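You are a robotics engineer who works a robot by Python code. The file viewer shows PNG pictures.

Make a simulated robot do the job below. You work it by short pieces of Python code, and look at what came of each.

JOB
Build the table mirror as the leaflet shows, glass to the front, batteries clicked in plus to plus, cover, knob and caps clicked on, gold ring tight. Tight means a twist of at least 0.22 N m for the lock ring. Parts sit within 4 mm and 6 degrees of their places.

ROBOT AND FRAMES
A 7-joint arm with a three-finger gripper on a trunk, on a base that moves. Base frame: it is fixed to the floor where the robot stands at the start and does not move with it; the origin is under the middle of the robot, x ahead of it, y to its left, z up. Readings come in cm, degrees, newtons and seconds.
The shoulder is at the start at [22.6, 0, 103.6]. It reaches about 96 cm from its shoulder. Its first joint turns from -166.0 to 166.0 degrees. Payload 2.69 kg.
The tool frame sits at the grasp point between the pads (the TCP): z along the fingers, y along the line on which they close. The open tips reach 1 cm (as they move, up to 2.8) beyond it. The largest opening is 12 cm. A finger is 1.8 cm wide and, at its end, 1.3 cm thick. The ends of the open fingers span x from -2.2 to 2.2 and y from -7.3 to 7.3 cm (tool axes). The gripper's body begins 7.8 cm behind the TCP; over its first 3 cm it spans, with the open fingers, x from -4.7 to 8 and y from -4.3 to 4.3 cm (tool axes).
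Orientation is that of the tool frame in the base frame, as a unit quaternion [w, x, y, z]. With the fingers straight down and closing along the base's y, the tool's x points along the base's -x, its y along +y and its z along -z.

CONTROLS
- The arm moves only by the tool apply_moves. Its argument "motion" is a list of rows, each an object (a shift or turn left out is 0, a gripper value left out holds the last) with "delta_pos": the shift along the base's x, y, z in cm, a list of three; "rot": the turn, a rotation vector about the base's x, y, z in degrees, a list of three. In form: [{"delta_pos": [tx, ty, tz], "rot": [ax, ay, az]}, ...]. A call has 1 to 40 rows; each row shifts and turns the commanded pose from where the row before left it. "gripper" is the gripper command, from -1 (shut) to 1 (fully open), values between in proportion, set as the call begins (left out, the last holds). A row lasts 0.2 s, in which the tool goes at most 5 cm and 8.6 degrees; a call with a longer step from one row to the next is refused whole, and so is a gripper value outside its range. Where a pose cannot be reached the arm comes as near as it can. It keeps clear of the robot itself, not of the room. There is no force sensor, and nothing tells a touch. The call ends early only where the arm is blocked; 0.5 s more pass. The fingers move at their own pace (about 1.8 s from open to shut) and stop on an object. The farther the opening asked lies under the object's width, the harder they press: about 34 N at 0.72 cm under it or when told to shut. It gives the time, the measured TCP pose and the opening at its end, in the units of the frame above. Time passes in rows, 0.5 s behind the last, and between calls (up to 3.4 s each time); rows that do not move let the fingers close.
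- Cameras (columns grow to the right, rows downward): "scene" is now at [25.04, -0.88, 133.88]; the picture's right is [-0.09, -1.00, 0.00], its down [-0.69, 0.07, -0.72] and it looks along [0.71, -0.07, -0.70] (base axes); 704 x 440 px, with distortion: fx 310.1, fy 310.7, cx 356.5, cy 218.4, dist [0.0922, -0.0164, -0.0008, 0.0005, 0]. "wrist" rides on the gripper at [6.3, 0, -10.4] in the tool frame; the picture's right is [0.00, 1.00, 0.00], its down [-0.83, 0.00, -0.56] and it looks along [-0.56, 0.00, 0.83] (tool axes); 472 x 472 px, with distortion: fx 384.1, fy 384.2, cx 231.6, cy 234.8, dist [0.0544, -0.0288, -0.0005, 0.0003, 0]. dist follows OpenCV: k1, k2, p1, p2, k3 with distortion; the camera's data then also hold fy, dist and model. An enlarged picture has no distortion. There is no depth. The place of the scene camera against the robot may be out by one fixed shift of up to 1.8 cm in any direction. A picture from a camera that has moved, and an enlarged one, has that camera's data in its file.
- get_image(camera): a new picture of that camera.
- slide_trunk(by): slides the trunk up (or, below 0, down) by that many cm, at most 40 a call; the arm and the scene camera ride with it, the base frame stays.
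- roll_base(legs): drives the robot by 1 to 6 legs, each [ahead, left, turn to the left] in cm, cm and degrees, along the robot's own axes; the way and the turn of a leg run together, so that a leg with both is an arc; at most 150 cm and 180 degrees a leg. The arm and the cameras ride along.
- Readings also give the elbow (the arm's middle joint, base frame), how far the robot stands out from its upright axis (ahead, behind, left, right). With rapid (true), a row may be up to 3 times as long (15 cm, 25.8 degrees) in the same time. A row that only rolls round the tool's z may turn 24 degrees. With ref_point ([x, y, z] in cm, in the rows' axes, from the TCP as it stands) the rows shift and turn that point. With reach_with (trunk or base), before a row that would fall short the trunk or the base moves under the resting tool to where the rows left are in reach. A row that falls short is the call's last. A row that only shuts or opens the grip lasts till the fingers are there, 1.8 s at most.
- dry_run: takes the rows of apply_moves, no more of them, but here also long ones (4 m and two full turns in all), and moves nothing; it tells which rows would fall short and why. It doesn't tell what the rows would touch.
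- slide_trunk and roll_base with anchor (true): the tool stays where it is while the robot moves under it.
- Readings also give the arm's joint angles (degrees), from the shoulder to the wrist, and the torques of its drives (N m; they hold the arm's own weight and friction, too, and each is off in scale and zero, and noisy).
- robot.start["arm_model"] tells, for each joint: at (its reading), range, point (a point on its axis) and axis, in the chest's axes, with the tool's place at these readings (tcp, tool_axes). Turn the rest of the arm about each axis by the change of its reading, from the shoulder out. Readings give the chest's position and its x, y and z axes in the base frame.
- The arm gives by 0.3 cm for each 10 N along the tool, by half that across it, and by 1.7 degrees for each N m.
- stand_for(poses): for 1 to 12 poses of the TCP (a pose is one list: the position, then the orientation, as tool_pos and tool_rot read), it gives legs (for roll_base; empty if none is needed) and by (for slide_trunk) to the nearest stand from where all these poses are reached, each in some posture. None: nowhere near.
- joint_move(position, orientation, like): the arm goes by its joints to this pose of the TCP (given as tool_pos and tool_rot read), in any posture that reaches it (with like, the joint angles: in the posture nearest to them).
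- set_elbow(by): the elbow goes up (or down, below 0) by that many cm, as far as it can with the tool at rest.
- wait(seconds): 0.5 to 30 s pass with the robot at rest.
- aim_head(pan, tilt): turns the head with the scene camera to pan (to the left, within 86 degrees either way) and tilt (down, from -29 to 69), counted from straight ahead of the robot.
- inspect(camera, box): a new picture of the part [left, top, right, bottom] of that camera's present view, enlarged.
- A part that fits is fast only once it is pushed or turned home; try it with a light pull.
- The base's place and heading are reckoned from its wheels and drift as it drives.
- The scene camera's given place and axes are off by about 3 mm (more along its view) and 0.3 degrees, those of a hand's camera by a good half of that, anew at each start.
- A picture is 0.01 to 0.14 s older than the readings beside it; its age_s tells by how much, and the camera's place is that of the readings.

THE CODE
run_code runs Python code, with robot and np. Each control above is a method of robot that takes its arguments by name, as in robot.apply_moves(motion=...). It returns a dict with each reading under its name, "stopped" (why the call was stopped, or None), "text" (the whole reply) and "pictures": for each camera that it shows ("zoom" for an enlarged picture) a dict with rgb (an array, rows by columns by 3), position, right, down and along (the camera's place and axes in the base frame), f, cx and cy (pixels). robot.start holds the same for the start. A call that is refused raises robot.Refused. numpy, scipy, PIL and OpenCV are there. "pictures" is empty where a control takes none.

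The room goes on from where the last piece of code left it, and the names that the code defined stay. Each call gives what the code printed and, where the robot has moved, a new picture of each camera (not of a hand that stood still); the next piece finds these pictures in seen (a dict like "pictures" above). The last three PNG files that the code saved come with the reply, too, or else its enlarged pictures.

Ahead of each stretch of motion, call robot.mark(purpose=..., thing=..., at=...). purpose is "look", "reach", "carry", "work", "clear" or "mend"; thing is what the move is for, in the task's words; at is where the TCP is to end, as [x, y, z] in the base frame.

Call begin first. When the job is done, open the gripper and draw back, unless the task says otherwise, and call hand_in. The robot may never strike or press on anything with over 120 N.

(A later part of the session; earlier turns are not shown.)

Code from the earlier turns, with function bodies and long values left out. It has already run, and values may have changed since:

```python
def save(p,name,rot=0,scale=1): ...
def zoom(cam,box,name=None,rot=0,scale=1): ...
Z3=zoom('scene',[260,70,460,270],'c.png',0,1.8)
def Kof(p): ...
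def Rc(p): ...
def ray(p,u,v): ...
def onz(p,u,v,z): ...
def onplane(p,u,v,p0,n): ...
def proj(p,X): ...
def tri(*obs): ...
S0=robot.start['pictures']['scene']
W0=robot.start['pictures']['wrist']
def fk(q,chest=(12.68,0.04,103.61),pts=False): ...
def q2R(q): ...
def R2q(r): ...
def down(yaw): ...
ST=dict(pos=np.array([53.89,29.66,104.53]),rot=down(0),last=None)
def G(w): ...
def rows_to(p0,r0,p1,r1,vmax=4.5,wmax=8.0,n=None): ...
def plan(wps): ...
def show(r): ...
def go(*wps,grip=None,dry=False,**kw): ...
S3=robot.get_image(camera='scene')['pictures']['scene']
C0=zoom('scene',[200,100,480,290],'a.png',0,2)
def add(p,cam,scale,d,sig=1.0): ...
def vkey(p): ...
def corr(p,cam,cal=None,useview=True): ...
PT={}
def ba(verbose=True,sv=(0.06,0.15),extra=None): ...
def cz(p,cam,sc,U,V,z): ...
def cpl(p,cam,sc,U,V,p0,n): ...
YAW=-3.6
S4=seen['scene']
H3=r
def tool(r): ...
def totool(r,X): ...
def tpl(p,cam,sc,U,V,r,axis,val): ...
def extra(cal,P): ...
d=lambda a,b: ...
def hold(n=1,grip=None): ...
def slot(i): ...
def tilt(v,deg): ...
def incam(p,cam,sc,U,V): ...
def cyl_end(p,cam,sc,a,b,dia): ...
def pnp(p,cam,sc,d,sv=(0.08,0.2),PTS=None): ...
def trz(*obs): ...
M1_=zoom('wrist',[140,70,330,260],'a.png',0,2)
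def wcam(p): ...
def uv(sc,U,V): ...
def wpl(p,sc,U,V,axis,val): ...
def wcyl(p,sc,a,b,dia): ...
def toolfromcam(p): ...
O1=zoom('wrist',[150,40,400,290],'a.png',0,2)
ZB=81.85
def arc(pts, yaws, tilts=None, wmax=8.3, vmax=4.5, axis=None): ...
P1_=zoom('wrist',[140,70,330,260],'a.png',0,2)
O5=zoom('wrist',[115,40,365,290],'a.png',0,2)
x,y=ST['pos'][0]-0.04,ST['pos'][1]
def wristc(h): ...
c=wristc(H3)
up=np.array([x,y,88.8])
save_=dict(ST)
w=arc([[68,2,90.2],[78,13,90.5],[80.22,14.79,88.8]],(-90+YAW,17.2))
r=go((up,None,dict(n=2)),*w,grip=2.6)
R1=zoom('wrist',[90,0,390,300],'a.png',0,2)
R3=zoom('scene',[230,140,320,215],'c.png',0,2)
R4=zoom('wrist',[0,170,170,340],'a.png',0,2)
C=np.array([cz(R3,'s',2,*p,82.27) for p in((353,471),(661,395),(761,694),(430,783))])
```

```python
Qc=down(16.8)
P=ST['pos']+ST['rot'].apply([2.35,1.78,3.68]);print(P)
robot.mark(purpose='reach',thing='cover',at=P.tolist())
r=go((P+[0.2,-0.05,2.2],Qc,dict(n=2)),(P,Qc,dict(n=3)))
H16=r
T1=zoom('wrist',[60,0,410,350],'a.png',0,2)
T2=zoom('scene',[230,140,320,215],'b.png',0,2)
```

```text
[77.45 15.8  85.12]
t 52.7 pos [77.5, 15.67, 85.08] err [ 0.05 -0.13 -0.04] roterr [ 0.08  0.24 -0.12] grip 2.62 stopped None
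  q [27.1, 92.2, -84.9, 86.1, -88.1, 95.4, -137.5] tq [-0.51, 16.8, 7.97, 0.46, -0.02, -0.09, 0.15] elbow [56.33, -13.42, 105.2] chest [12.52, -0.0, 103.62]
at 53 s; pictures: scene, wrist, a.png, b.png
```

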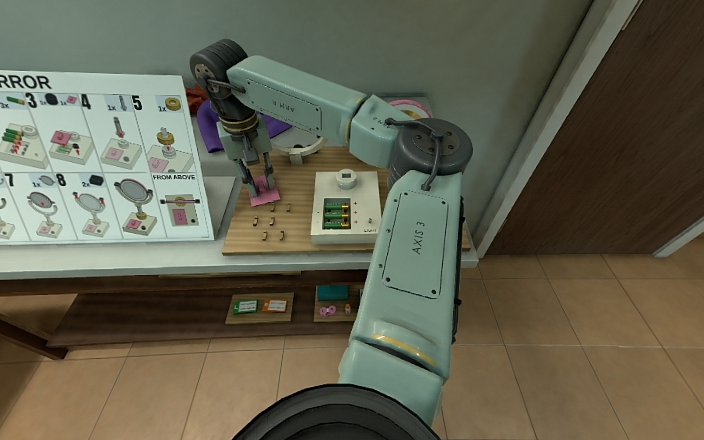

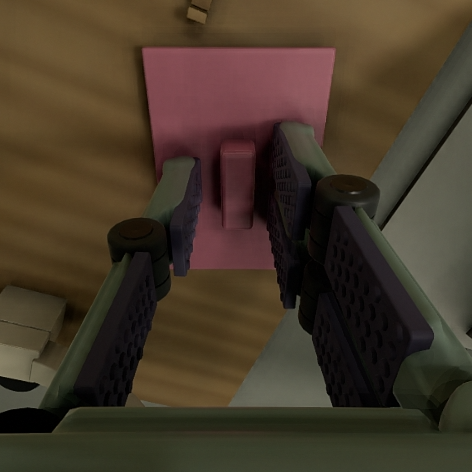

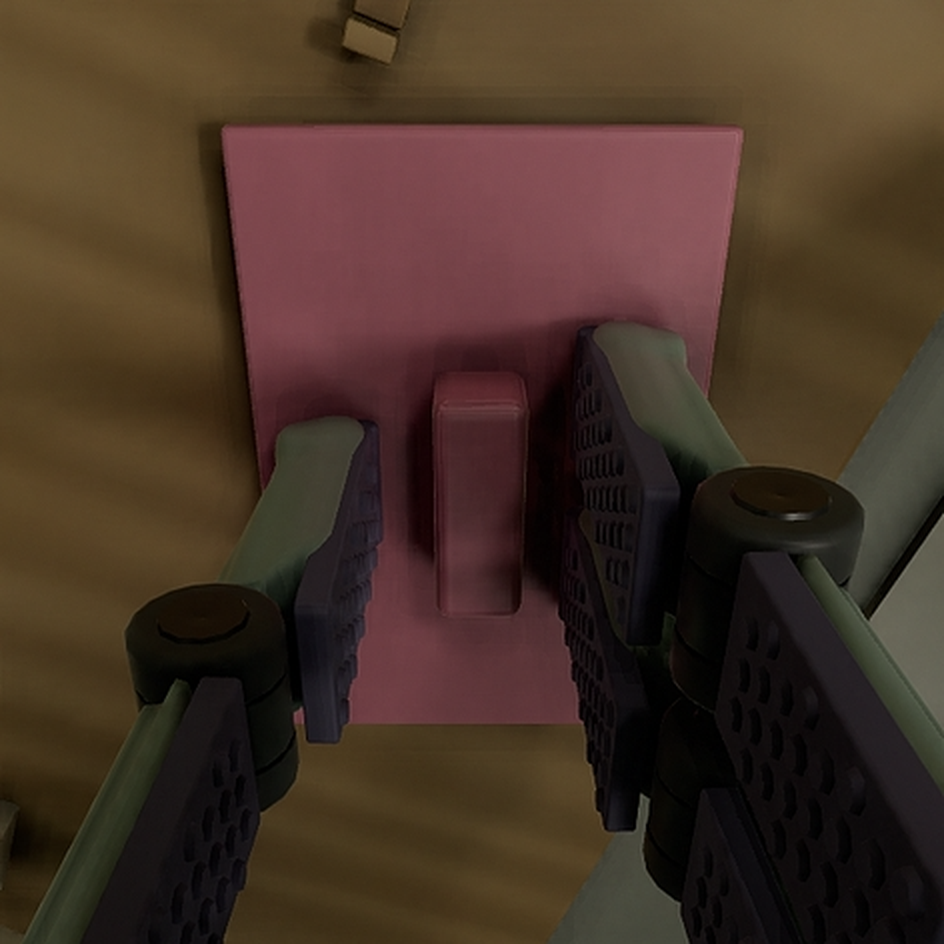

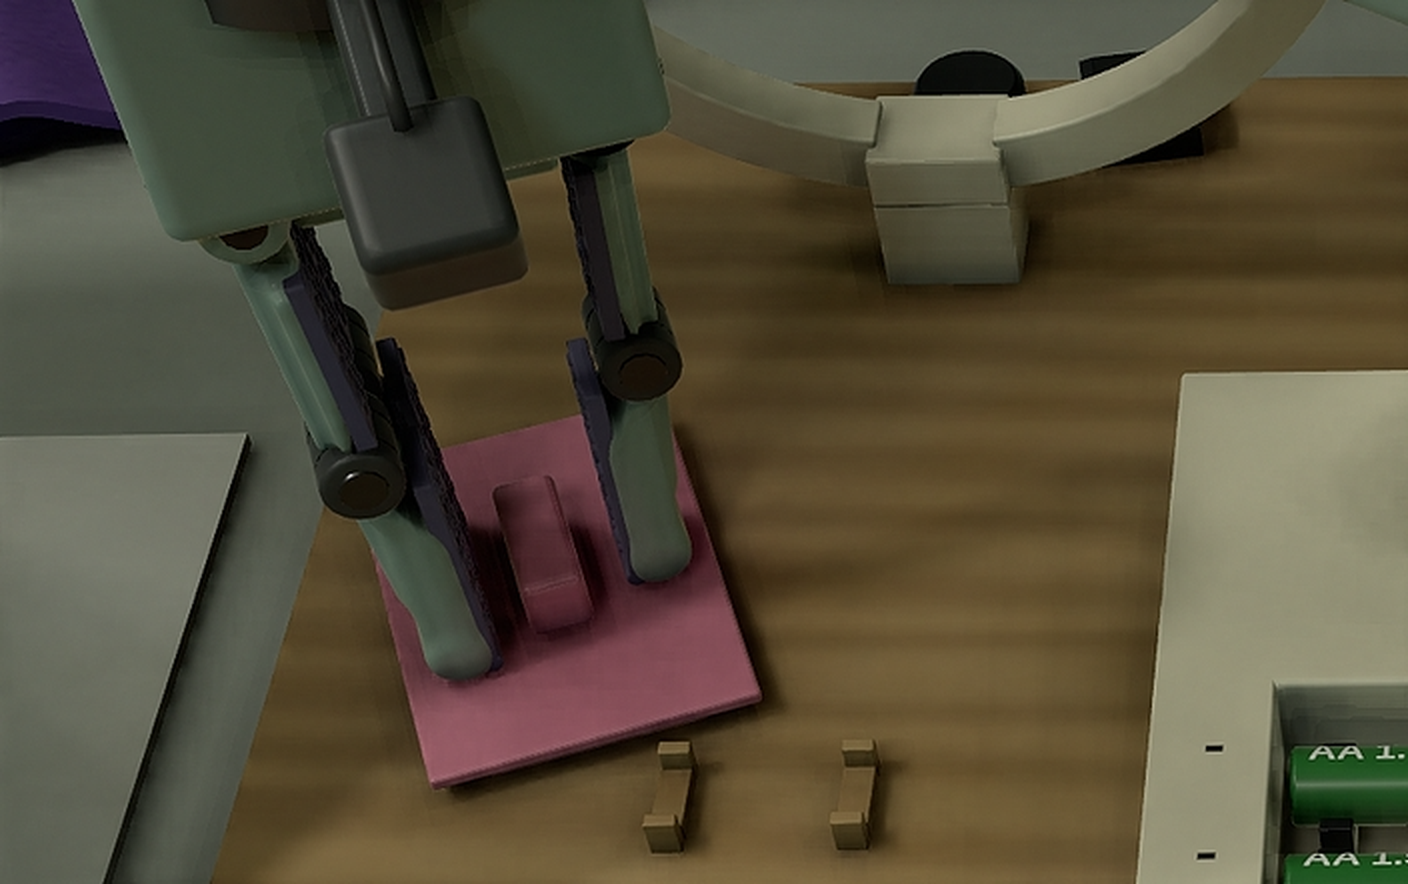

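```python
for z in(2.8,2.9,3.0): print(z,[wpl(T1,2,*p,2,z) for p in((222,131),(743,133),(300,723),(575,723))])
robot.mark(purpose='reach',thing='cover',at=ST['pos'].tolist())
r=hold(1,grip=0.3)
Qb=down(YAW)
bay=np.array([66.47,-0.89,85.0])
P=np.array([bay[0],bay[1],89.8])
robot.mark(purpose='carry',thing='cover',at=P.tolist())
up=ST['pos']+[0,0,2.5];save_=dict(ST);ST['pos']=up
w=arc([[75,12.5,90.3],[68,1.5,90.8],P],(16.8,YAW),vmax=3.5);ST.update(save_)
r=go((up,None,dict(n=2)),*w)
H17=r
T3=zoom('wrist',[60,0,410,350],'a.png',0,2)
T4=zoom('scene',[295,170,385,245],'b.png',0,2)
```

```text
2.8 [array([ 4.46, -2.96,  2.8 ]), array([4.44, 3.13, 2.8 ]), array([-4.37, -2.81,  2.8 ]), array([-4.36,  1.69,  2.8 ])]
2.9 [array([ 4.44, -2.98,  2.9 ]), array([4.43, 3.15, 2.9 ]), array([-4.45, -2.83,  2.9 ]), array([-4.44,  1.7 ,  2.9 ])]
3.0 [array([ 4.43, -3.  ,  3.  ]), array([4.41, 3.17, 3.  ]), array([-4.53, -2.85,  3.  ]), array([-4.52,  1.72,  3.  ])]
t 53.9 pos [77.46, 15.69, 85.03] err [ 0.01 -0.11 -0.09] roterr [ 0.1   0.13 -0.12] grip 1.2 stopped None
  q [27.1, 92.1, -84.9, 86.2, -88.1, 95.3, -137.4] tq [0.15, 17.58, 8.52, 0.43, 0.01, -0.13, 0.07] elbow [56.24, -13.3, 105.19] chest [12.52, -0.0, 103.62]
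t 56.0 pos [66.42, -0.83, 89.64] err [-0.05  0.06 -0.16] roterr [ 0.11 -0.23 -0.3 ] grip 1.2 stopped None
  q [59.0, 96.6, -79.3, 114.4, -79.6, 96.7, -119.5] tq [-0.09, 13.64, 7.67, -0.86, 0.12, -0.02, -0.01] elbow [43.81, -28.76, 108.16] chest [12.63, -0.05, 103.57]
at 56 s; pictures: scene, wrist, a.png, b.png
```

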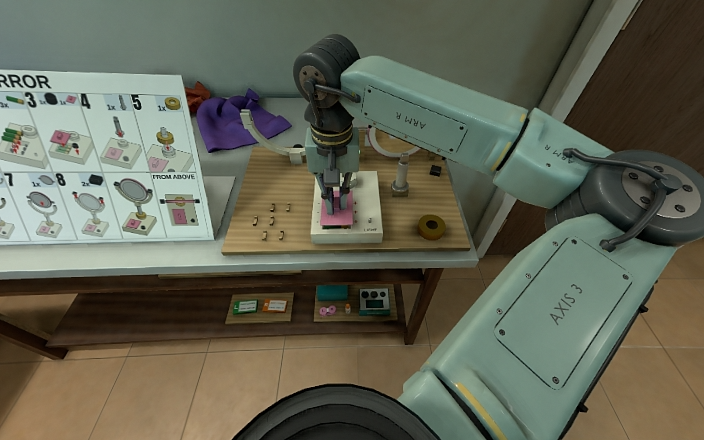

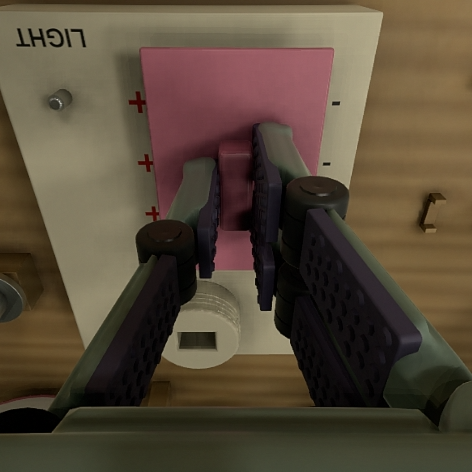

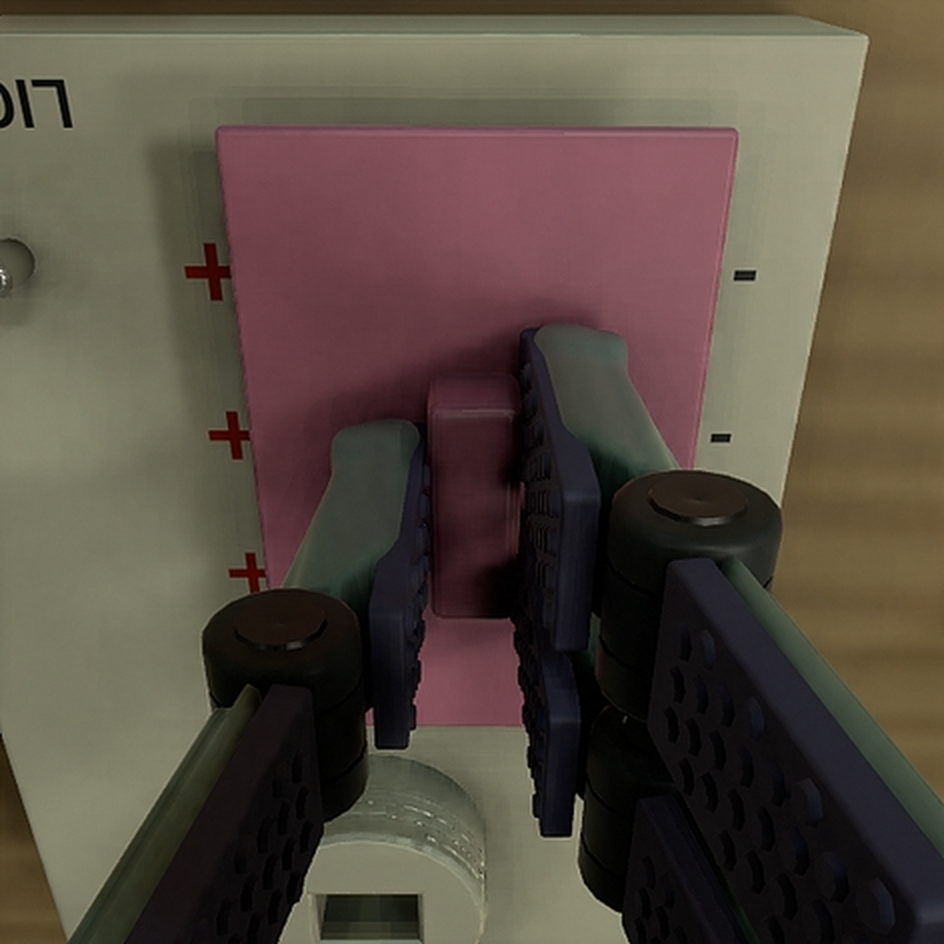

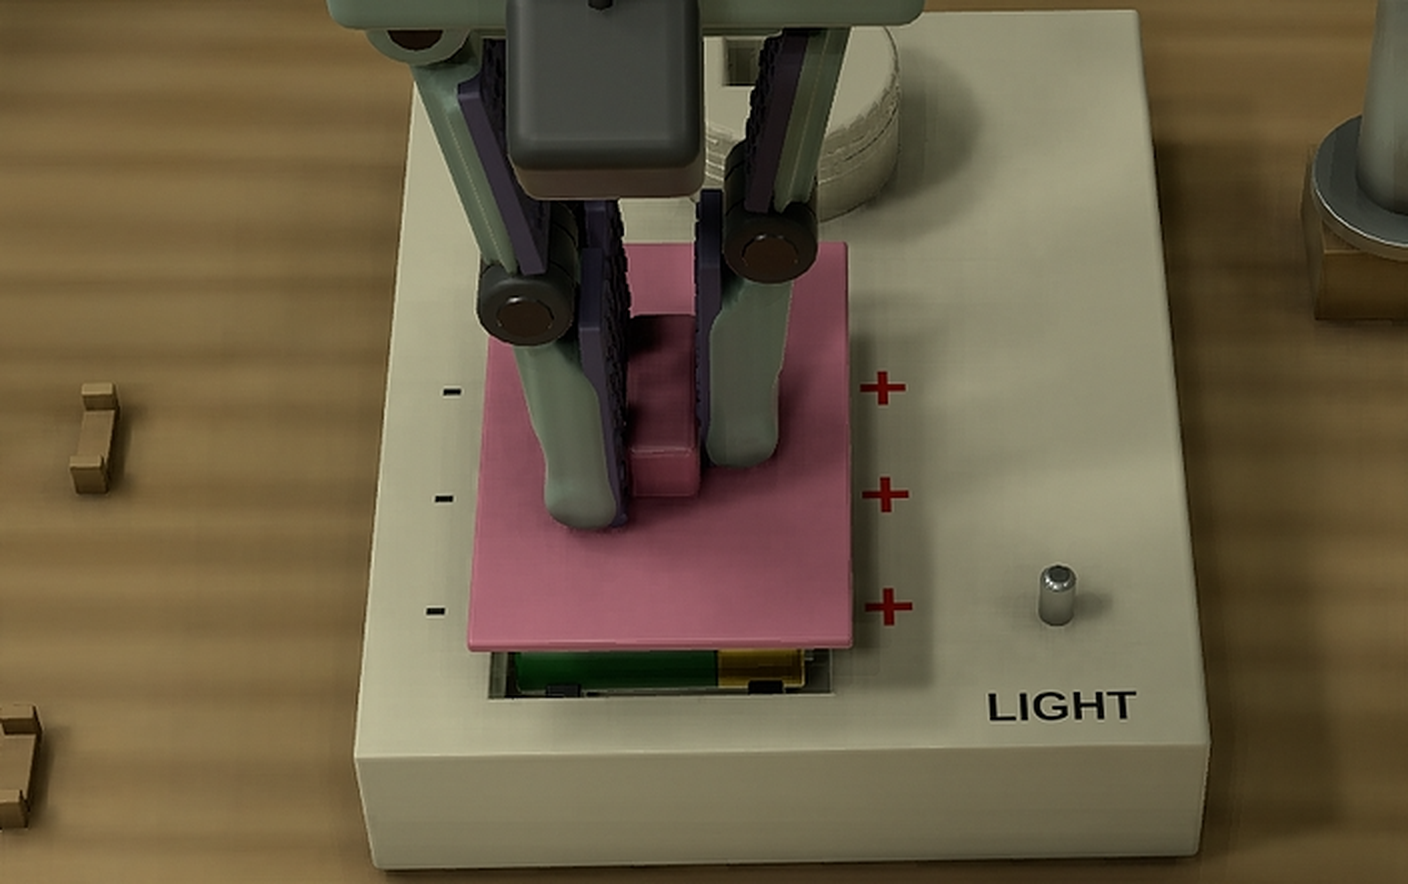

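```python
W17=seen['wrist']
T5=zoom('wrist',[0,0,180,180],'a.png',0,2)
T6=zoom('wrist',[140,270,260,390],'b.png',0,2)
T7=zoom('wrist',[0,230,180,410],'c.png',0,2)
```

```text
at 56 s; pictures: a.png, b.png, c.png
```

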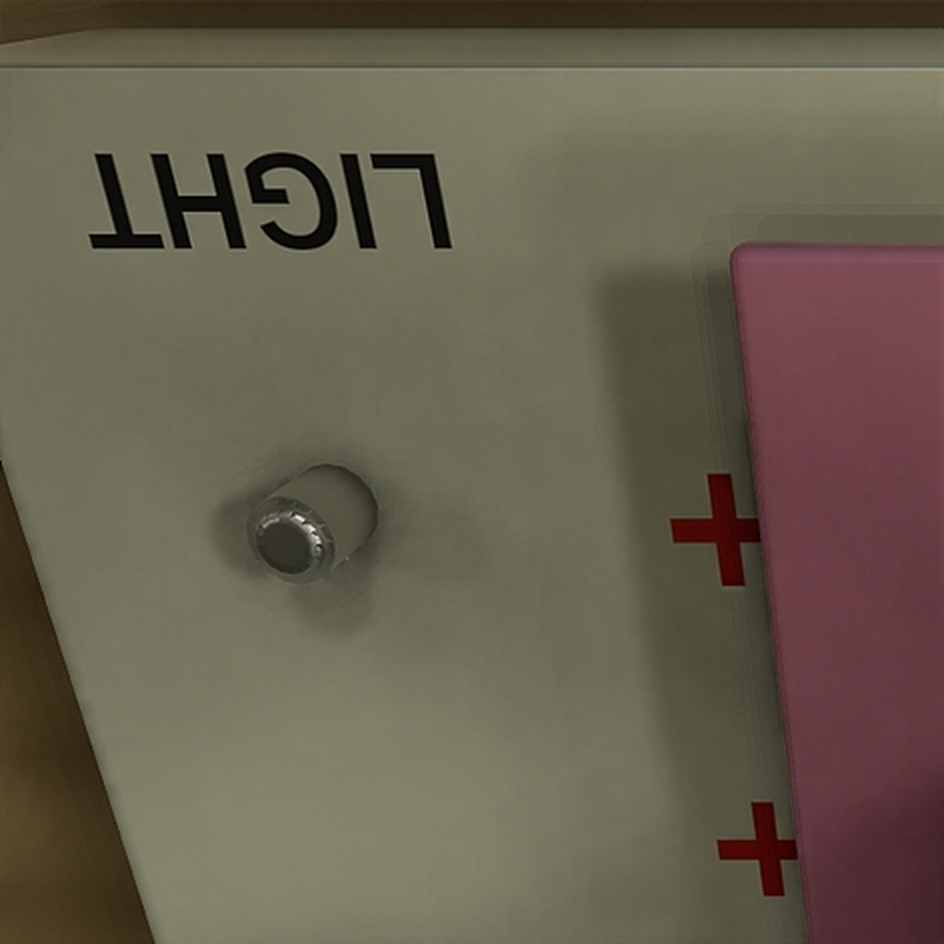

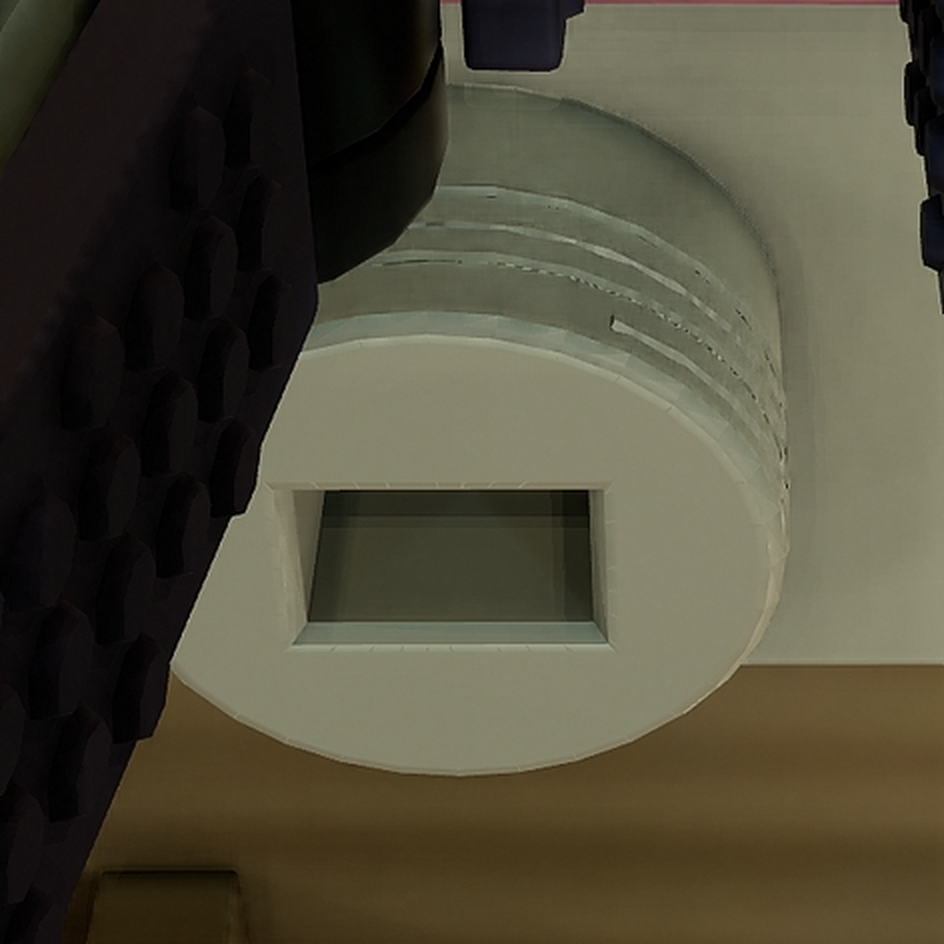

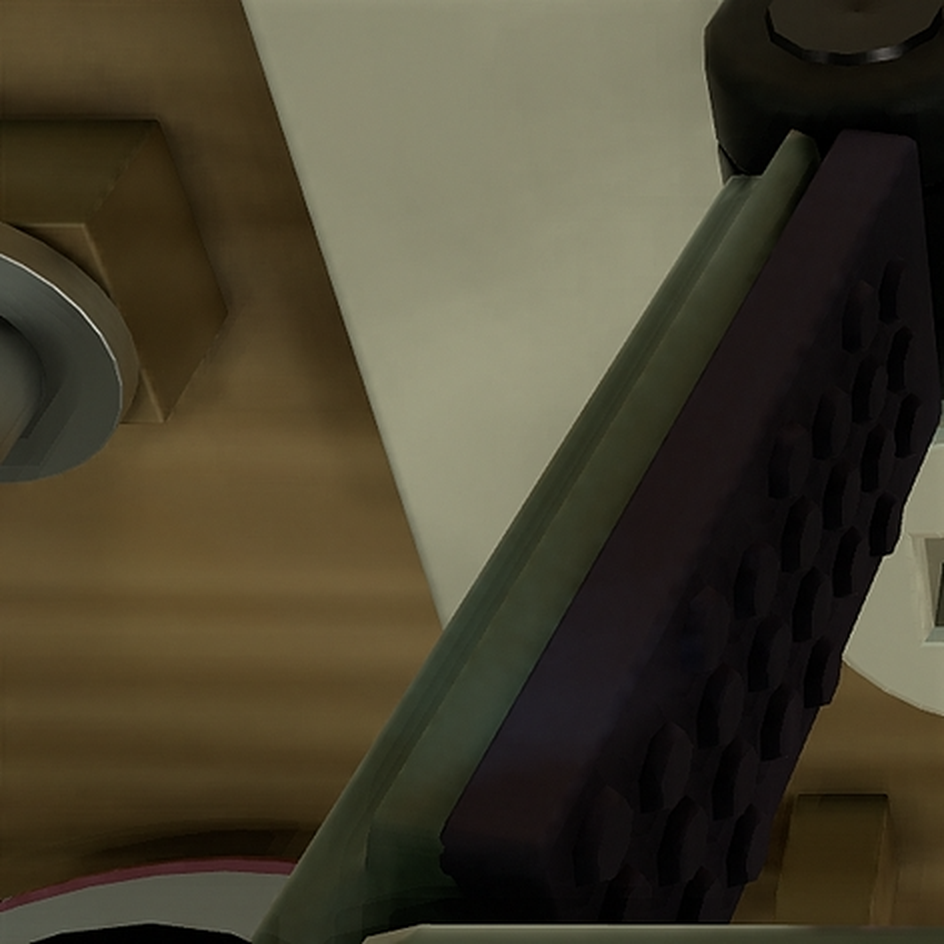

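```python
add(T5,'w',2,dict(P1=(726,531),P2=(767,850),pin=(286,547)),0.7)
add(T3,'w',2,dict(P3=(252,573),M1=(744.5,275.5),M2=(720.5,438),FL=(866,36),FLb=(796,17)),0.7)
add(T6,'w',2,dict(skFR=(268,484),skFL=(614,483),skBL=(616,651),skBR=(285,652)),1.5)
add(T4,'s',2,dict(P3=(882,387),P2=(885,494),P1=(888,606),M3=(452,391),M2=(444,498),M1=(435,611),BR=(1136,10),FL=(355,758),FR=(1210,743),pin=(1058,574)))
add(O5,'w',2,dict(M1=(214.5,105),M2=(484.5,106),M3=(754,107),bayFL=(30,208),bayBL=(916,212),jm1=(147,301),jm2=(316,301),jm6=(787,304),jp1=(177,584)),0.7)
add(O1,'w',2,dict(M1=(369.5,101),M2=(642.5,110),M3=(927,120),P1=(348,774),bayFL=(177,197),jm4=(686,313),jm5=(755,316),jp6=(863,620)),0.7)
add(P1_,'w',2,dict(b2plus=(441,678)),0.7)
add(M1_,'w',2,dict(b1plus=(467.5,685)),0.7)
add(T3,'w',2,dict(hFL=(736,133),hFR=(217,131)),1.0);add(T4,'s',2,dict(hFL=(469,642),hFR=(852,640)))
ba(False,extra=extra)
for n in 'P1 P2 P3 M1 M2 M3 pin skFL skFR skBL skBR FL FLb bayFL bayFR bayBL bayBR hFL hFR'.split(): print(n,PT[n])
print([slot(i) for i in (1,2,3)],d('M1','M3'))
T,Q=toolfromcam(T3);print(T,ST['pos'],H17['tool_pos'],(Q*ST['rot'].inv()).as_rotvec(degrees=True))
for z in (2.9,3.0):
    X=np.array([wpl(T3,2,*p,2,z) for p in((216,131),(738,134),(375,724),(520,724),(268,590),(692,470))]);print(X)
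print(Q.inv().apply(PT['hFL']-T),Q.inv().apply(PT['hFR']-T),'bay in tool',Q.inv().apply(np.r_[slot(2)[:2],PT['M2'][2]]-T))
print('yaw base',np.degrees(np.arctan2(*(PT['M3']-PT['M1'])[[1,0]])),np.degrees(np.arctan2(*(PT['P3']-PT['P1'])[[1,0]])),np.degrees(np.arctan2(*(PT['M2']-PT['P2'])[[1,0]]))-90)
```

```text
outlier skFL s [-2.4   0.78]
  outlier skFR s [0.53 2.32]
  outlier b3plus s [-2.01 -0.27]
  outlier bayFR s [ 1.36 -1.73]
  outlier b1plus w [-4.38  1.64]
  outlier P1 w [-0.56 -1.58]
cost 62.9701020649774 w [-0.16  0.01 -0.23  0.07 -0.03 -0.05] s [-0.04 -0.06  0.1  -0.03  0.08 -0.25  0.46 -0.42 -0.22]
P1 [63.8  -4.45 85.03]
P2 [66.28 -4.61 85.03]
P3 [68.76 -4.76 85.03]
M1 [64.31  3.1  85.02]
M2 [66.8   2.95 85.02]
M3 [69.28  2.8  85.03]
pin [63.47 -7.25 85.96]
skFL [74.35 -2.24 87.18]
skFR [74.24 -4.36 87.17]
skBL [75.92 -2.34 87.18]
skBR [75.81 -4.49 87.17]
FL [61.42  4.43 84.91]
FLb [61.4   4.38 81.78]
bayFL [62.39  2.27 84.95]
bayFR [62.05 -3.47 85.02]
bayBL [70.91  1.75 84.97]
bayBR [70.56 -4.   84.96]
hFL [62.15  2.42 86.8 ]
hFR [61.76 -3.68 86.7 ]
[array([63.95, -0.69, 84.09]), array([66.44, -0.84, 84.11]), array([68.92, -1.  , 84.1 ])] 4.978978560938784
[66.36 -0.88 89.69] [66.47 -0.89 89.8 ] [66.42, -0.83, 89.64] [ 0.14 -0.19 -0.04]
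[[ 4.44 -3.08  2.9 ]
 [ 4.41  3.06  2.9 ]
 [-4.46 -1.62  2.9 ]
 [-4.46  0.76  2.9 ]
 [-1.88 -3.12  2.9 ]
 [ 0.1   3.04  2.9 ]]
[[ 4.43 -3.1   3.  ]
 [ 4.4   3.08  3.  ]
 [-4.54 -1.64  3.  ]
 [-4.54  0.77  3.  ]
 [-1.94 -3.14  3.  ]
 [ 0.06  3.06  3.  ]]
[4.43 3.02 2.88] [ 4.43 -3.09  2.97] bay in tool [-0.06  0.04  4.66]
yaw base -3.503699213266542 -3.5779108379676656 -3.924863527010885
at 56 s; pictures: none, as the robot has not moved
```

```python
P=ST['pos']+np.array([0.035,0.07,-1.45]);Qb=down(YAW+0.25)
robot.mark(purpose='carry',thing='cover',at=P.tolist())
r=go((P+[0,0,0.8],Qb,dict(n=2)),(P,Qb,dict(n=4)))
U1=zoom('wrist',[60,0,410,350],'a.png',0,2)
U2=zoom('scene',[295,170,385,245],'b.png',0,2)
```

```text
t 57.4 pos [66.55, -0.78, 88.3] err [ 0.05  0.04 -0.05] roterr [-0.12 -0.11  0.03] grip 1.2 stopped None
  q [59.0, 95.7, -80.8, 114.9, -81.1, 95.8, -119.9] tq [0.28, 13.42, 8.02, -0.11, -0.09, -0.22, 0.03] elbow [44.09, -28.72, 107.54] chest [12.63, -0.05, 103.57]
at 57 s; pictures: scene, wrist, a.png, b.png
```

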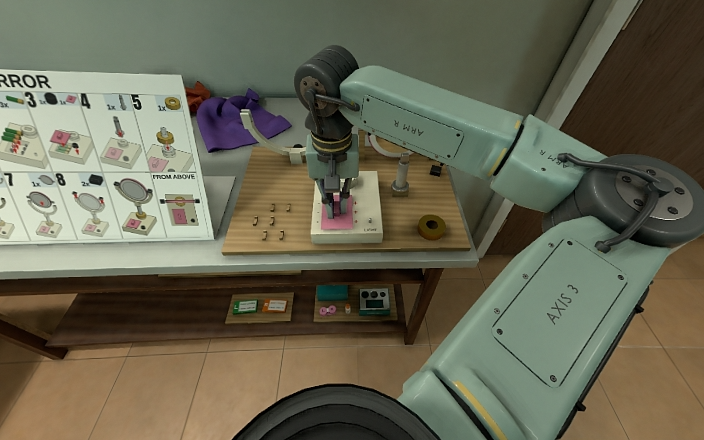

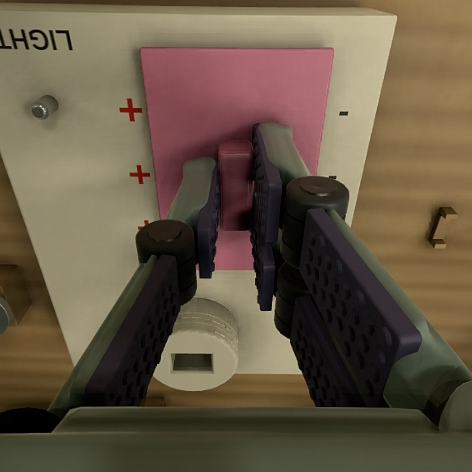

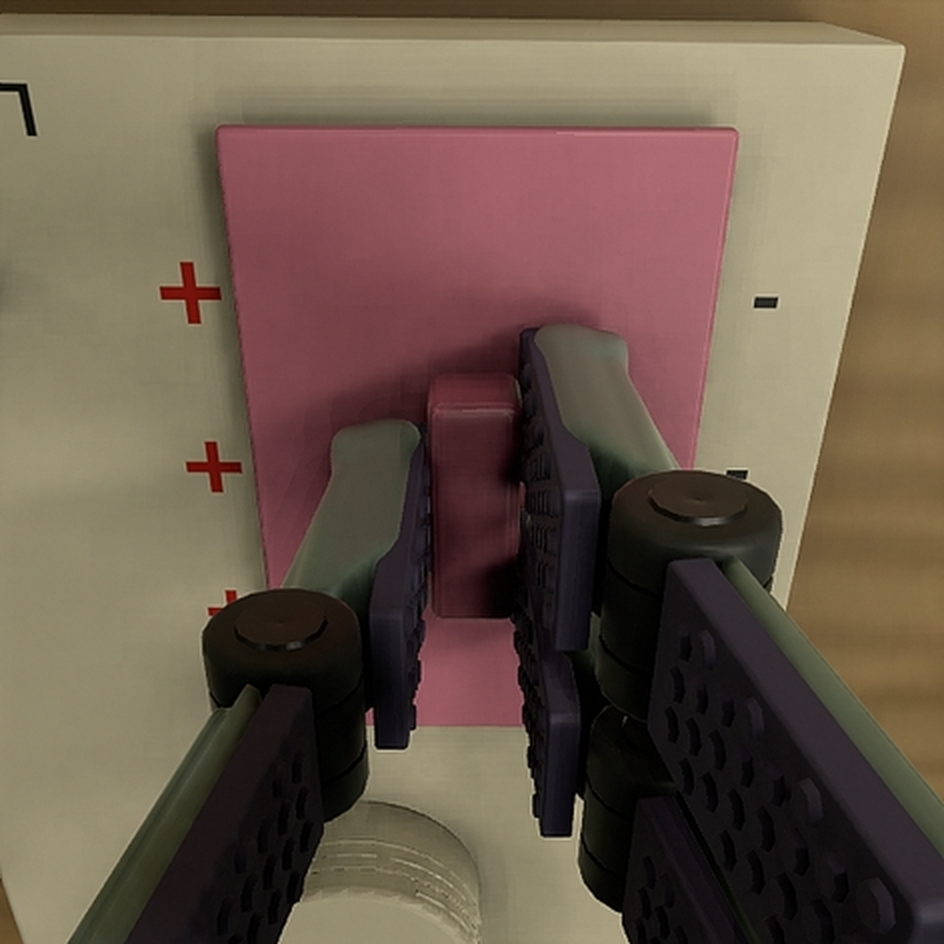

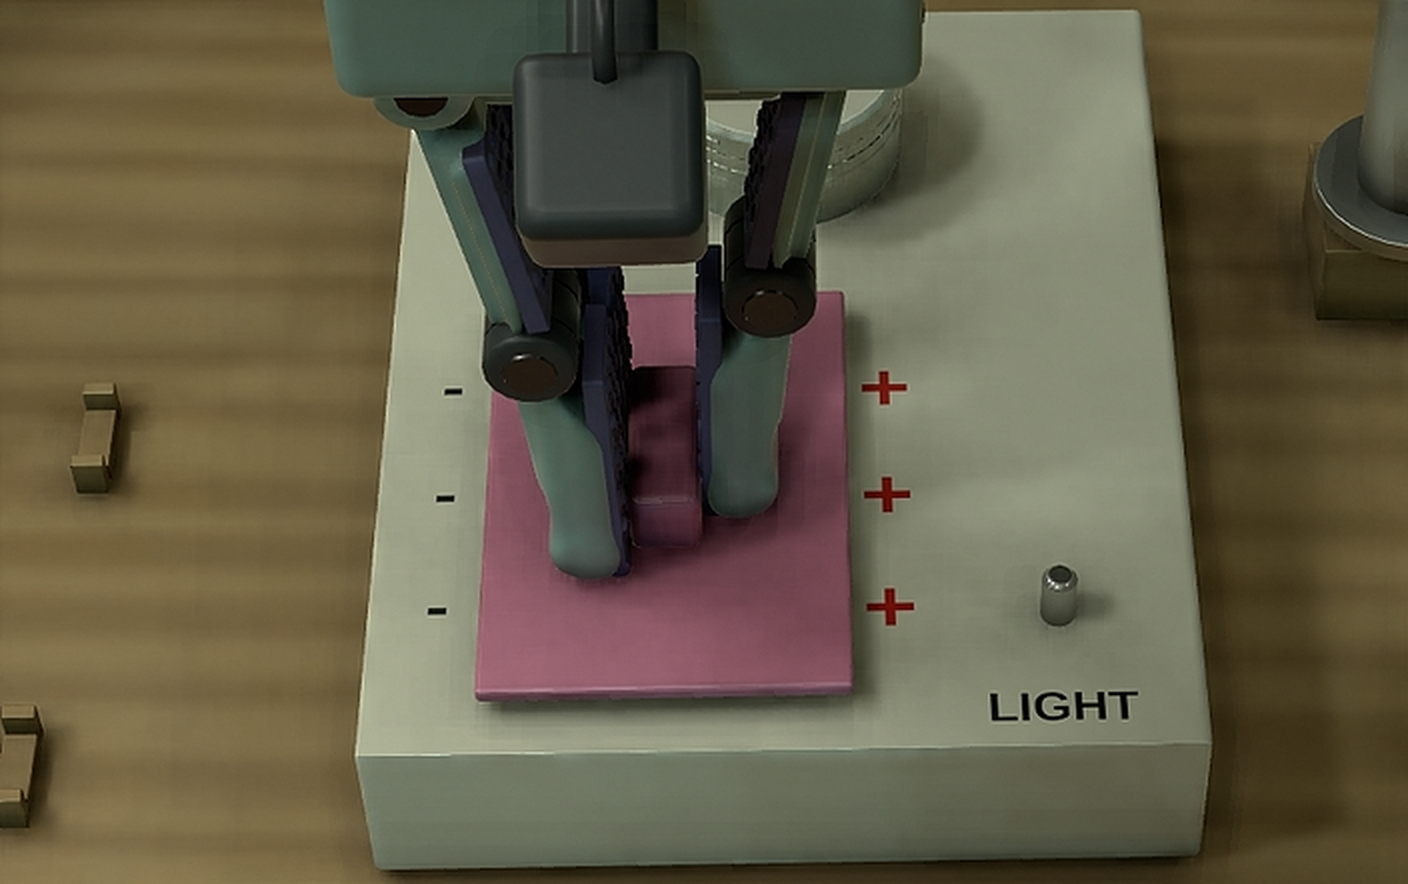

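```python
pnp(U1,'w',2,dict(P1=(190.5,293),P2=(214,467),M1=(766,302.5),FL=(904,47),FLb=(823,24)))
T,Q=toolfromcam(U1);print(T,ST['pos'],(Q*ST['rot'].inv()).as_rotvec(degrees=True))
bt_=Q.inv().apply(np.r_[slot(2)[:2],PT['M2'][2]]-T);print('bay in tool',bt_)
a=wpl(U1,2,190.5,293,2,bt_[2]);b=wpl(U1,2,766,302.5,2,bt_[2]);print(a,b,np.degrees(np.arctan2(a[0]-b[0],b[1]-a[1])))
a=wpl(U1,2,230,126,2,3.1);b=wpl(U1,2,730,128,2,3.1);print(a,b,np.degrees(np.arctan2(a[0]-b[0],b[1]-a[1])))
a=wpl(U1,2,20,36,2,bt_[2]);b=wpl(U1,2,890,45,2,bt_[2]);print(a,b,np.degrees(np.arctan2(a[0]-b[0],b[1]-a[1])))
```

```text
pnp [-0.06  0.04  0.02  0.08  0.06  0.06] rms 0.2246888867473666
[66.42 -0.84 88.34] [66.5  -0.82 88.35] [ 0.17 -0.09  0.36]
bay in tool [-0.01 -0.    3.31]
[ 2.44 -3.76  3.31] [2.32 3.82 3.31] 0.893975364693536
[ 4.47 -2.95  3.1 ] [4.45 3.   3.1 ] 0.17341198449780598
[ 5.38 -5.31  3.31] [5.3  4.78 3.31] 0.4865059815312647
at 57 s; pictures: none, as the robot has not moved
```

```python
Qb=down(YAW-0.05);P0=ST['pos'].copy()
robot.mark(purpose='work',thing='cover',at=(P0+[0,0,-0.2]).tolist())
r=go((P0+[0,0,-0.1],Qb),(P0+[0,0,-0.9],Qb,dict(n=4)))
U3=zoom('wrist',[60,0,410,350],'a.png',0,2)
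U4=zoom('scene',[295,170,385,245],'b.png',0,2)
```

```text
t 58.6 pos [66.52, -0.81, 88.21] err [0.02 0.01 0.76] roterr [-0.12 -0.11 -0.13] grip 1.2 stopped None
  q [58.9, 95.5, -81.2, 114.7, -81.3, 95.7, -119.5] tq [-0.69, 9.98, 2.27, 0.33, 0.07, -0.33, -0.03] elbow [43.94, -28.89, 107.81] chest [12.54, -0.01, 103.51]
at 59 s; pictures: scene, wrist, a.png, b.png
```

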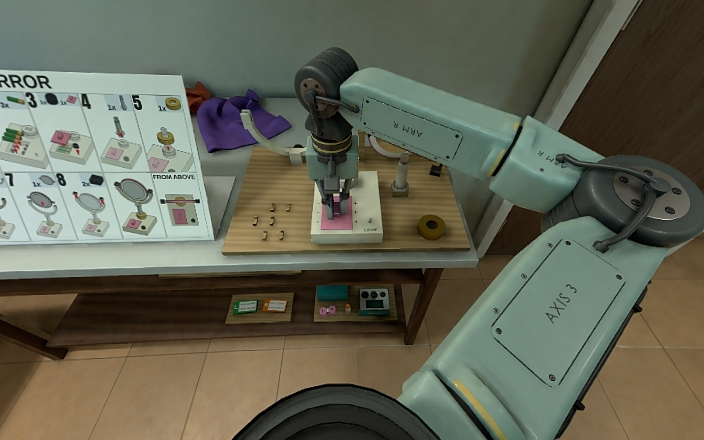

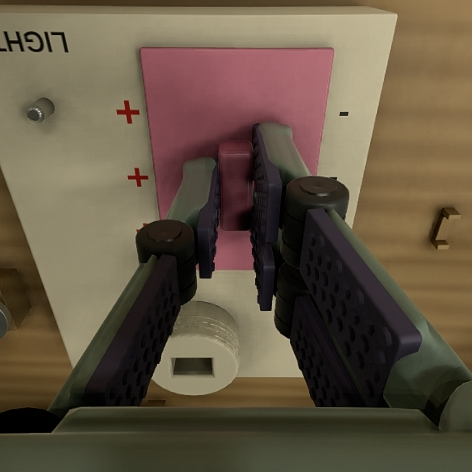

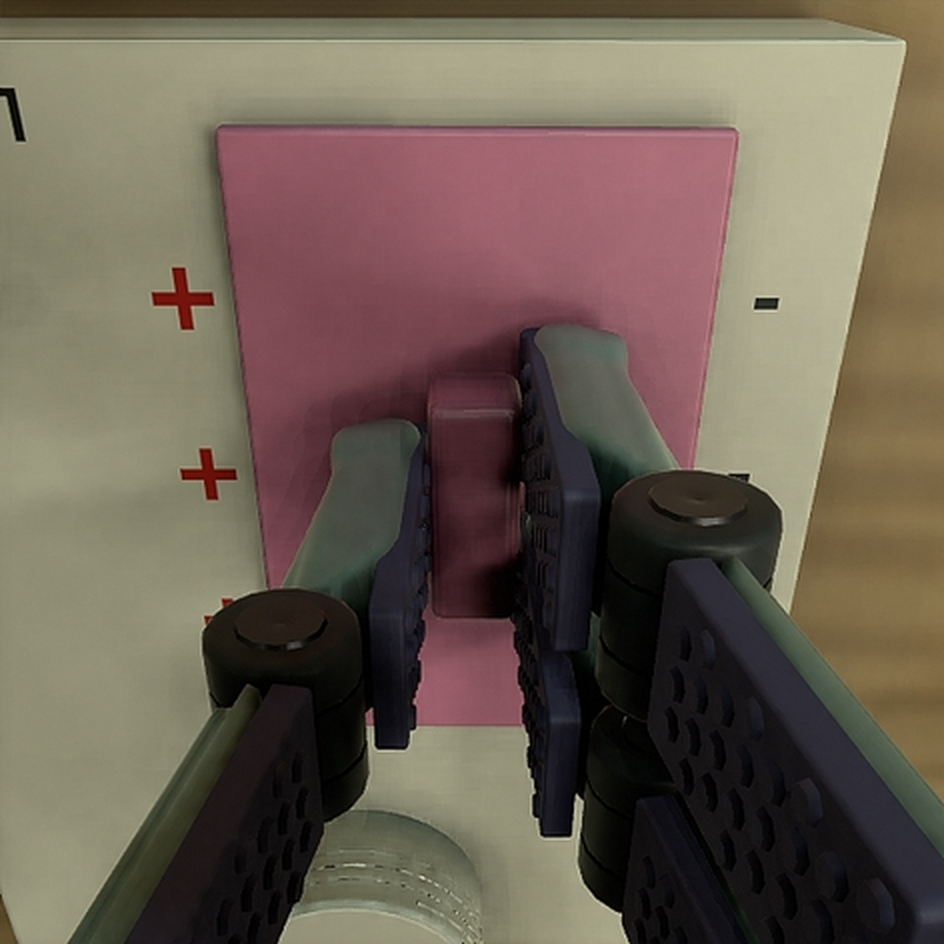

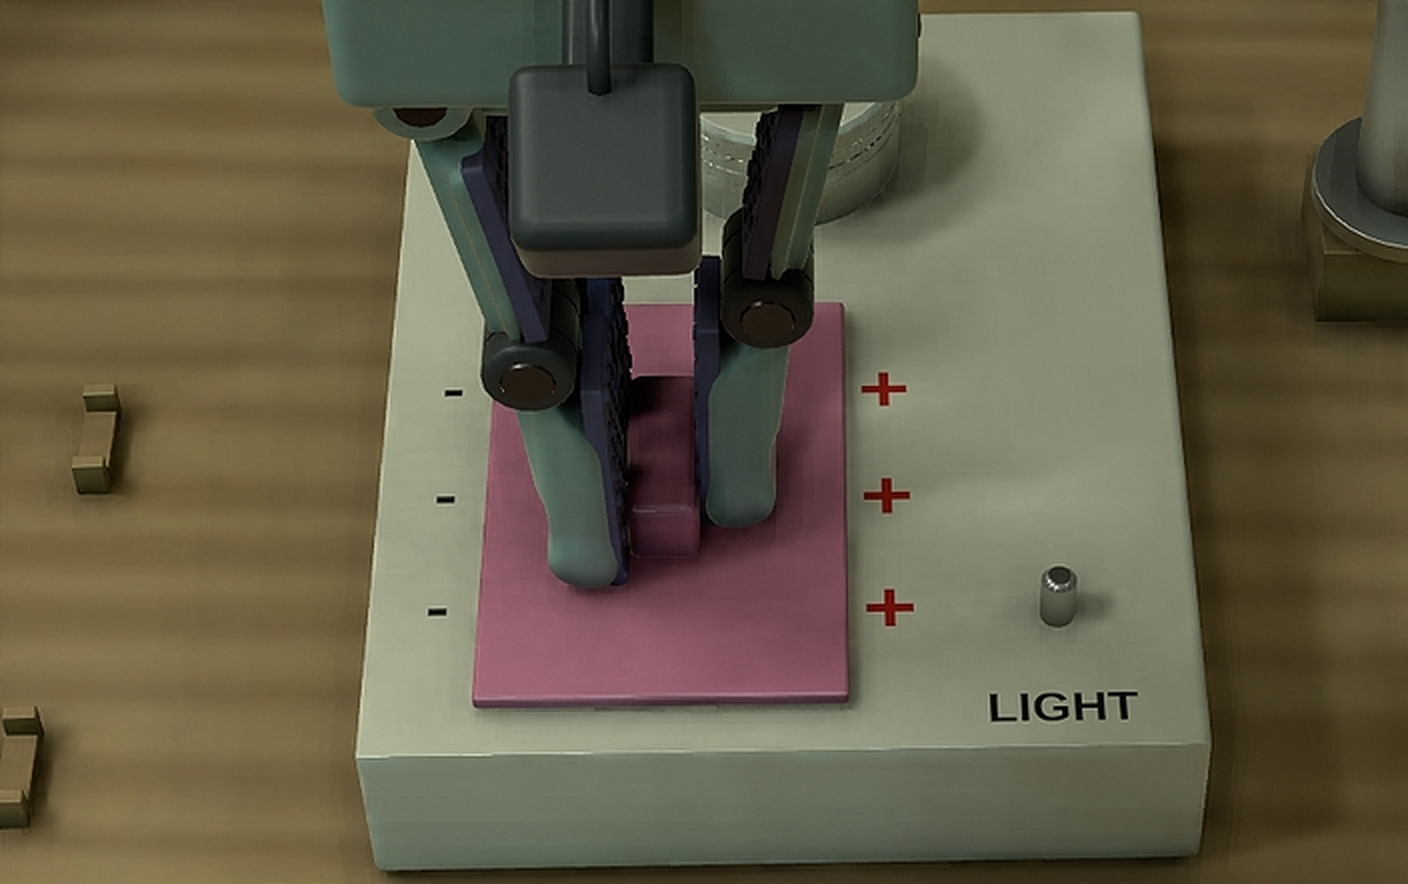

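```python
robot.mark(purpose='work',thing='cover, light pull',at=(P0+[0,0,0.05]).tolist())
r=go((P0+[0,0,0.07],Qb,dict(n=3)))
U5=zoom('wrist',[60,0,410,350],'a.png',0,2)
U6=zoom('scene',[295,170,385,245],'b.png',0,2)
```

```text
t 59.4 pos [66.52, -0.81, 88.21] err [ 0.02  0.01 -0.21] roterr [-0.11  0.   -0.13] grip 1.2 stopped None
  q [59.0, 95.6, -81.0, 114.9, -81.1, 95.7, -119.4] tq [0.48, 15.31, 9.94, -1.02, 0.02, -0.14, 0.11] elbow [43.76, -29.05, 107.39] chest [12.69, 0.01, 103.35]
at 59 s; pictures: scene, wrist, a.png, b.png
```

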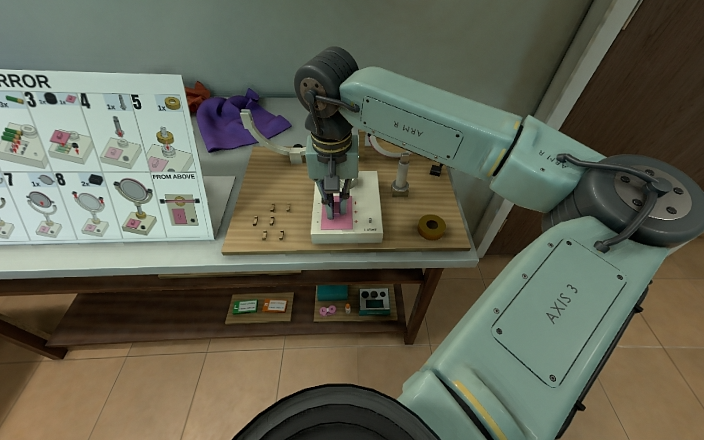

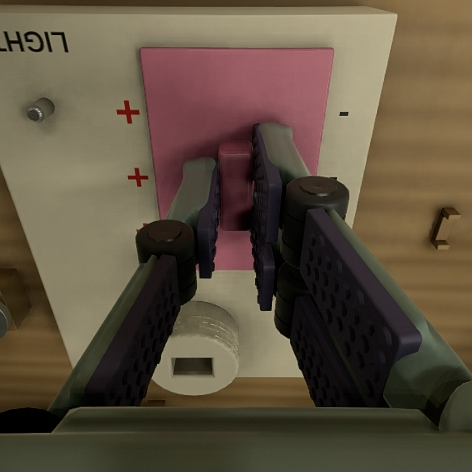

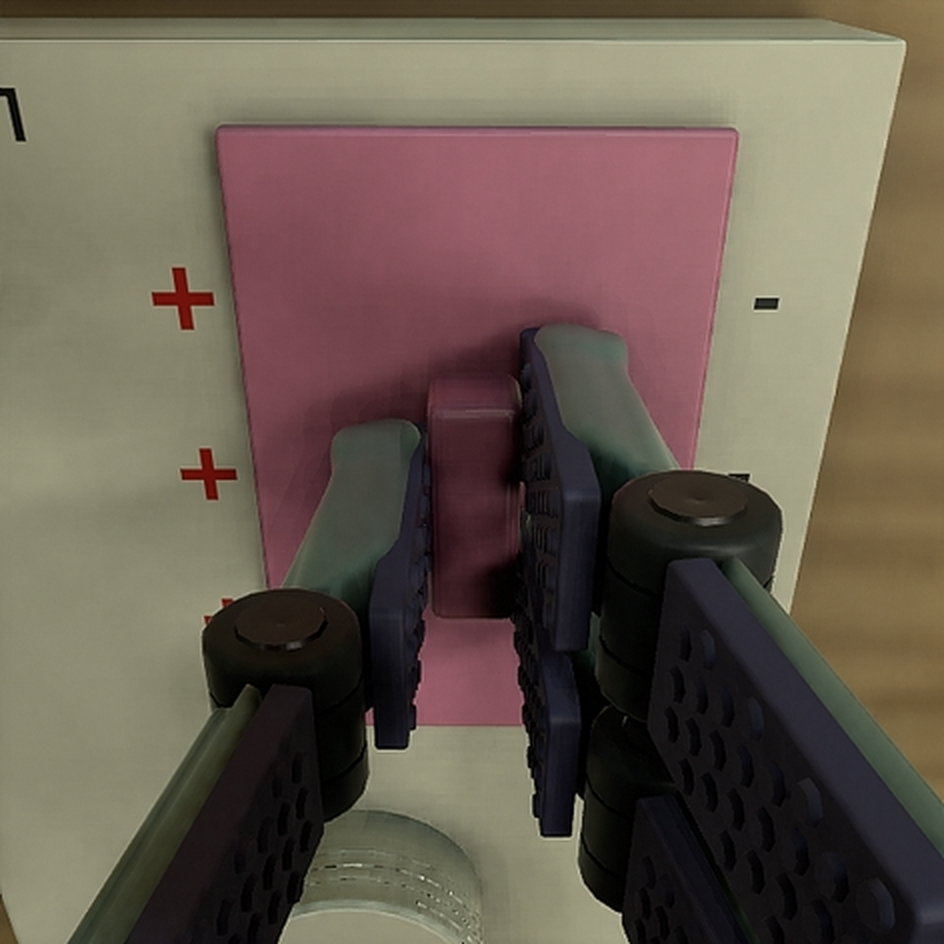

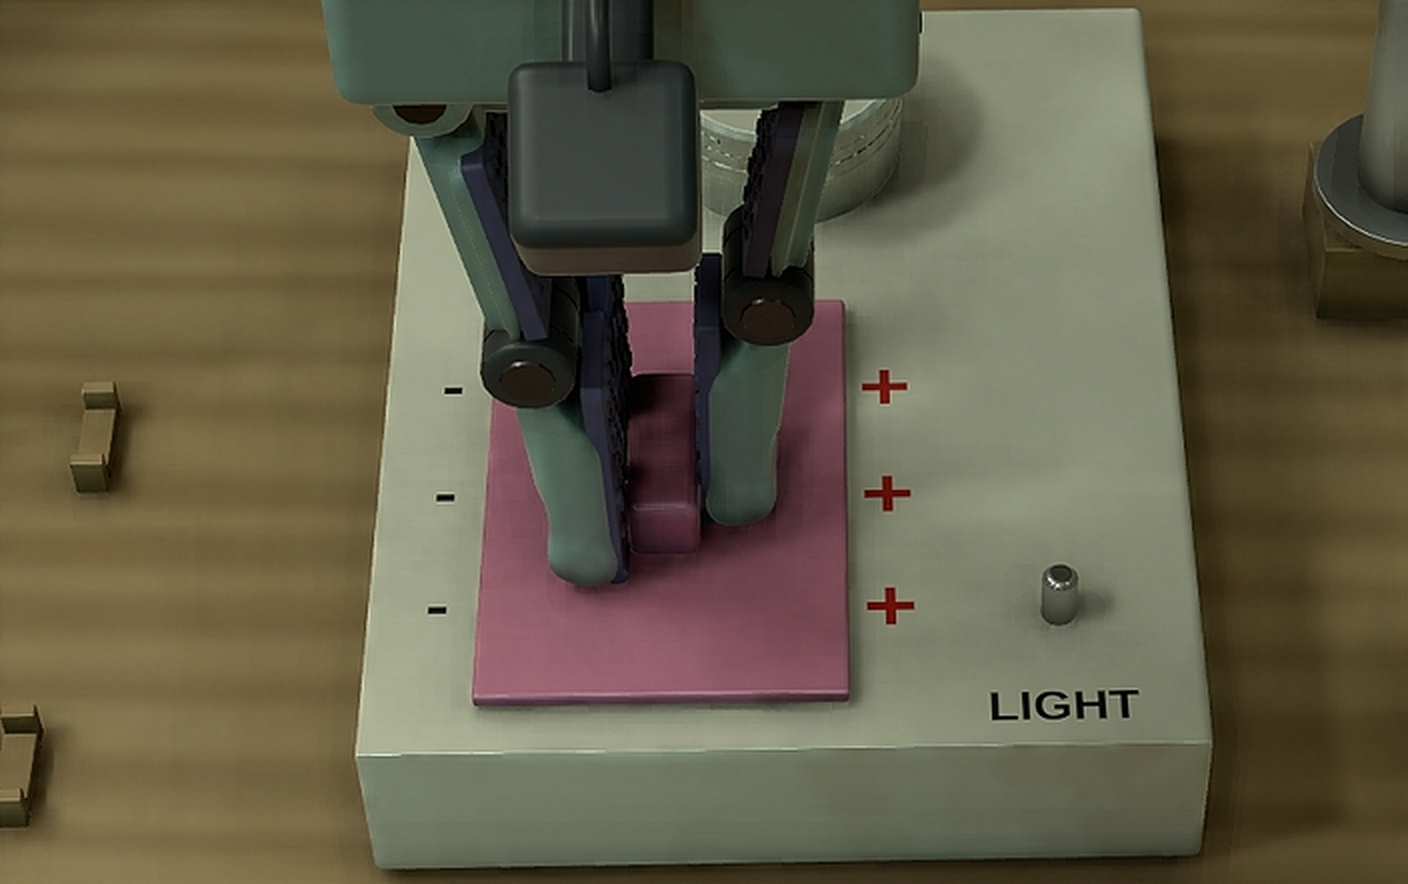

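```python
def enh(p,name,sc=2,g=0.45):
    a=(np.asarray(p['rgb'],float)/255)**g*255;q=dict(p);q['rgb']=a;save(q,name,0,sc)
enh(R4,'a.png')
V1=zoom('scene',[275,130,335,175]);enh(V1,'b.png')
print('knob top',trz((R4,'w',2,342,693),(R3,'s',2,971,83)))
print('hub top FL',trz((R4,'w',2,507,475),(R3,'s',2,868,158)),'FR',trz((R4,'w',2,173,382),(R3,'s',2,999,156)))
print('hub top BL',trz((R4,'w',2,468,650),(R3,'s',2,881,97)),'BR',trz((R4,'w',2,152,565),(R3,'s',2,1006,95)))
print('hub foot FL',trz((R4,'w',2,611,276),(R3,'s',2,889,283)),'FR',trz((R4,'w',2,320,184),(R3,'s',2,1021,281)))
print('cap1 BL top',trz((R4,'w',2,120,686),(R3,'s',2,1080,62)))
```

```text
knob top (array([91.32,  8.05, 83.04]), array([0.09, 0.09]))
hub top FL (array([86.46,  9.72, 84.88]), array([0.04, 0.04])) FR (array([86.23,  7.04, 84.97]), array([0.06, 0.06]))
hub top BL (array([88.65,  9.58, 84.75]), array([0.06, 0.06])) BR (array([88.2 ,  6.95, 85.02]), array([0.08, 0.08]))
hub foot FL (array([86.45,  9.77, 81.62]), array([0.07, 0.07])) FR (array([86.24,  7.01, 81.66]), array([0.06, 0.06]))
cap1 BL top (array([92.22,  5.75, 82.78]), array([0.08, 0.08]))
at 59 s; pictures: a.png, b.png
```

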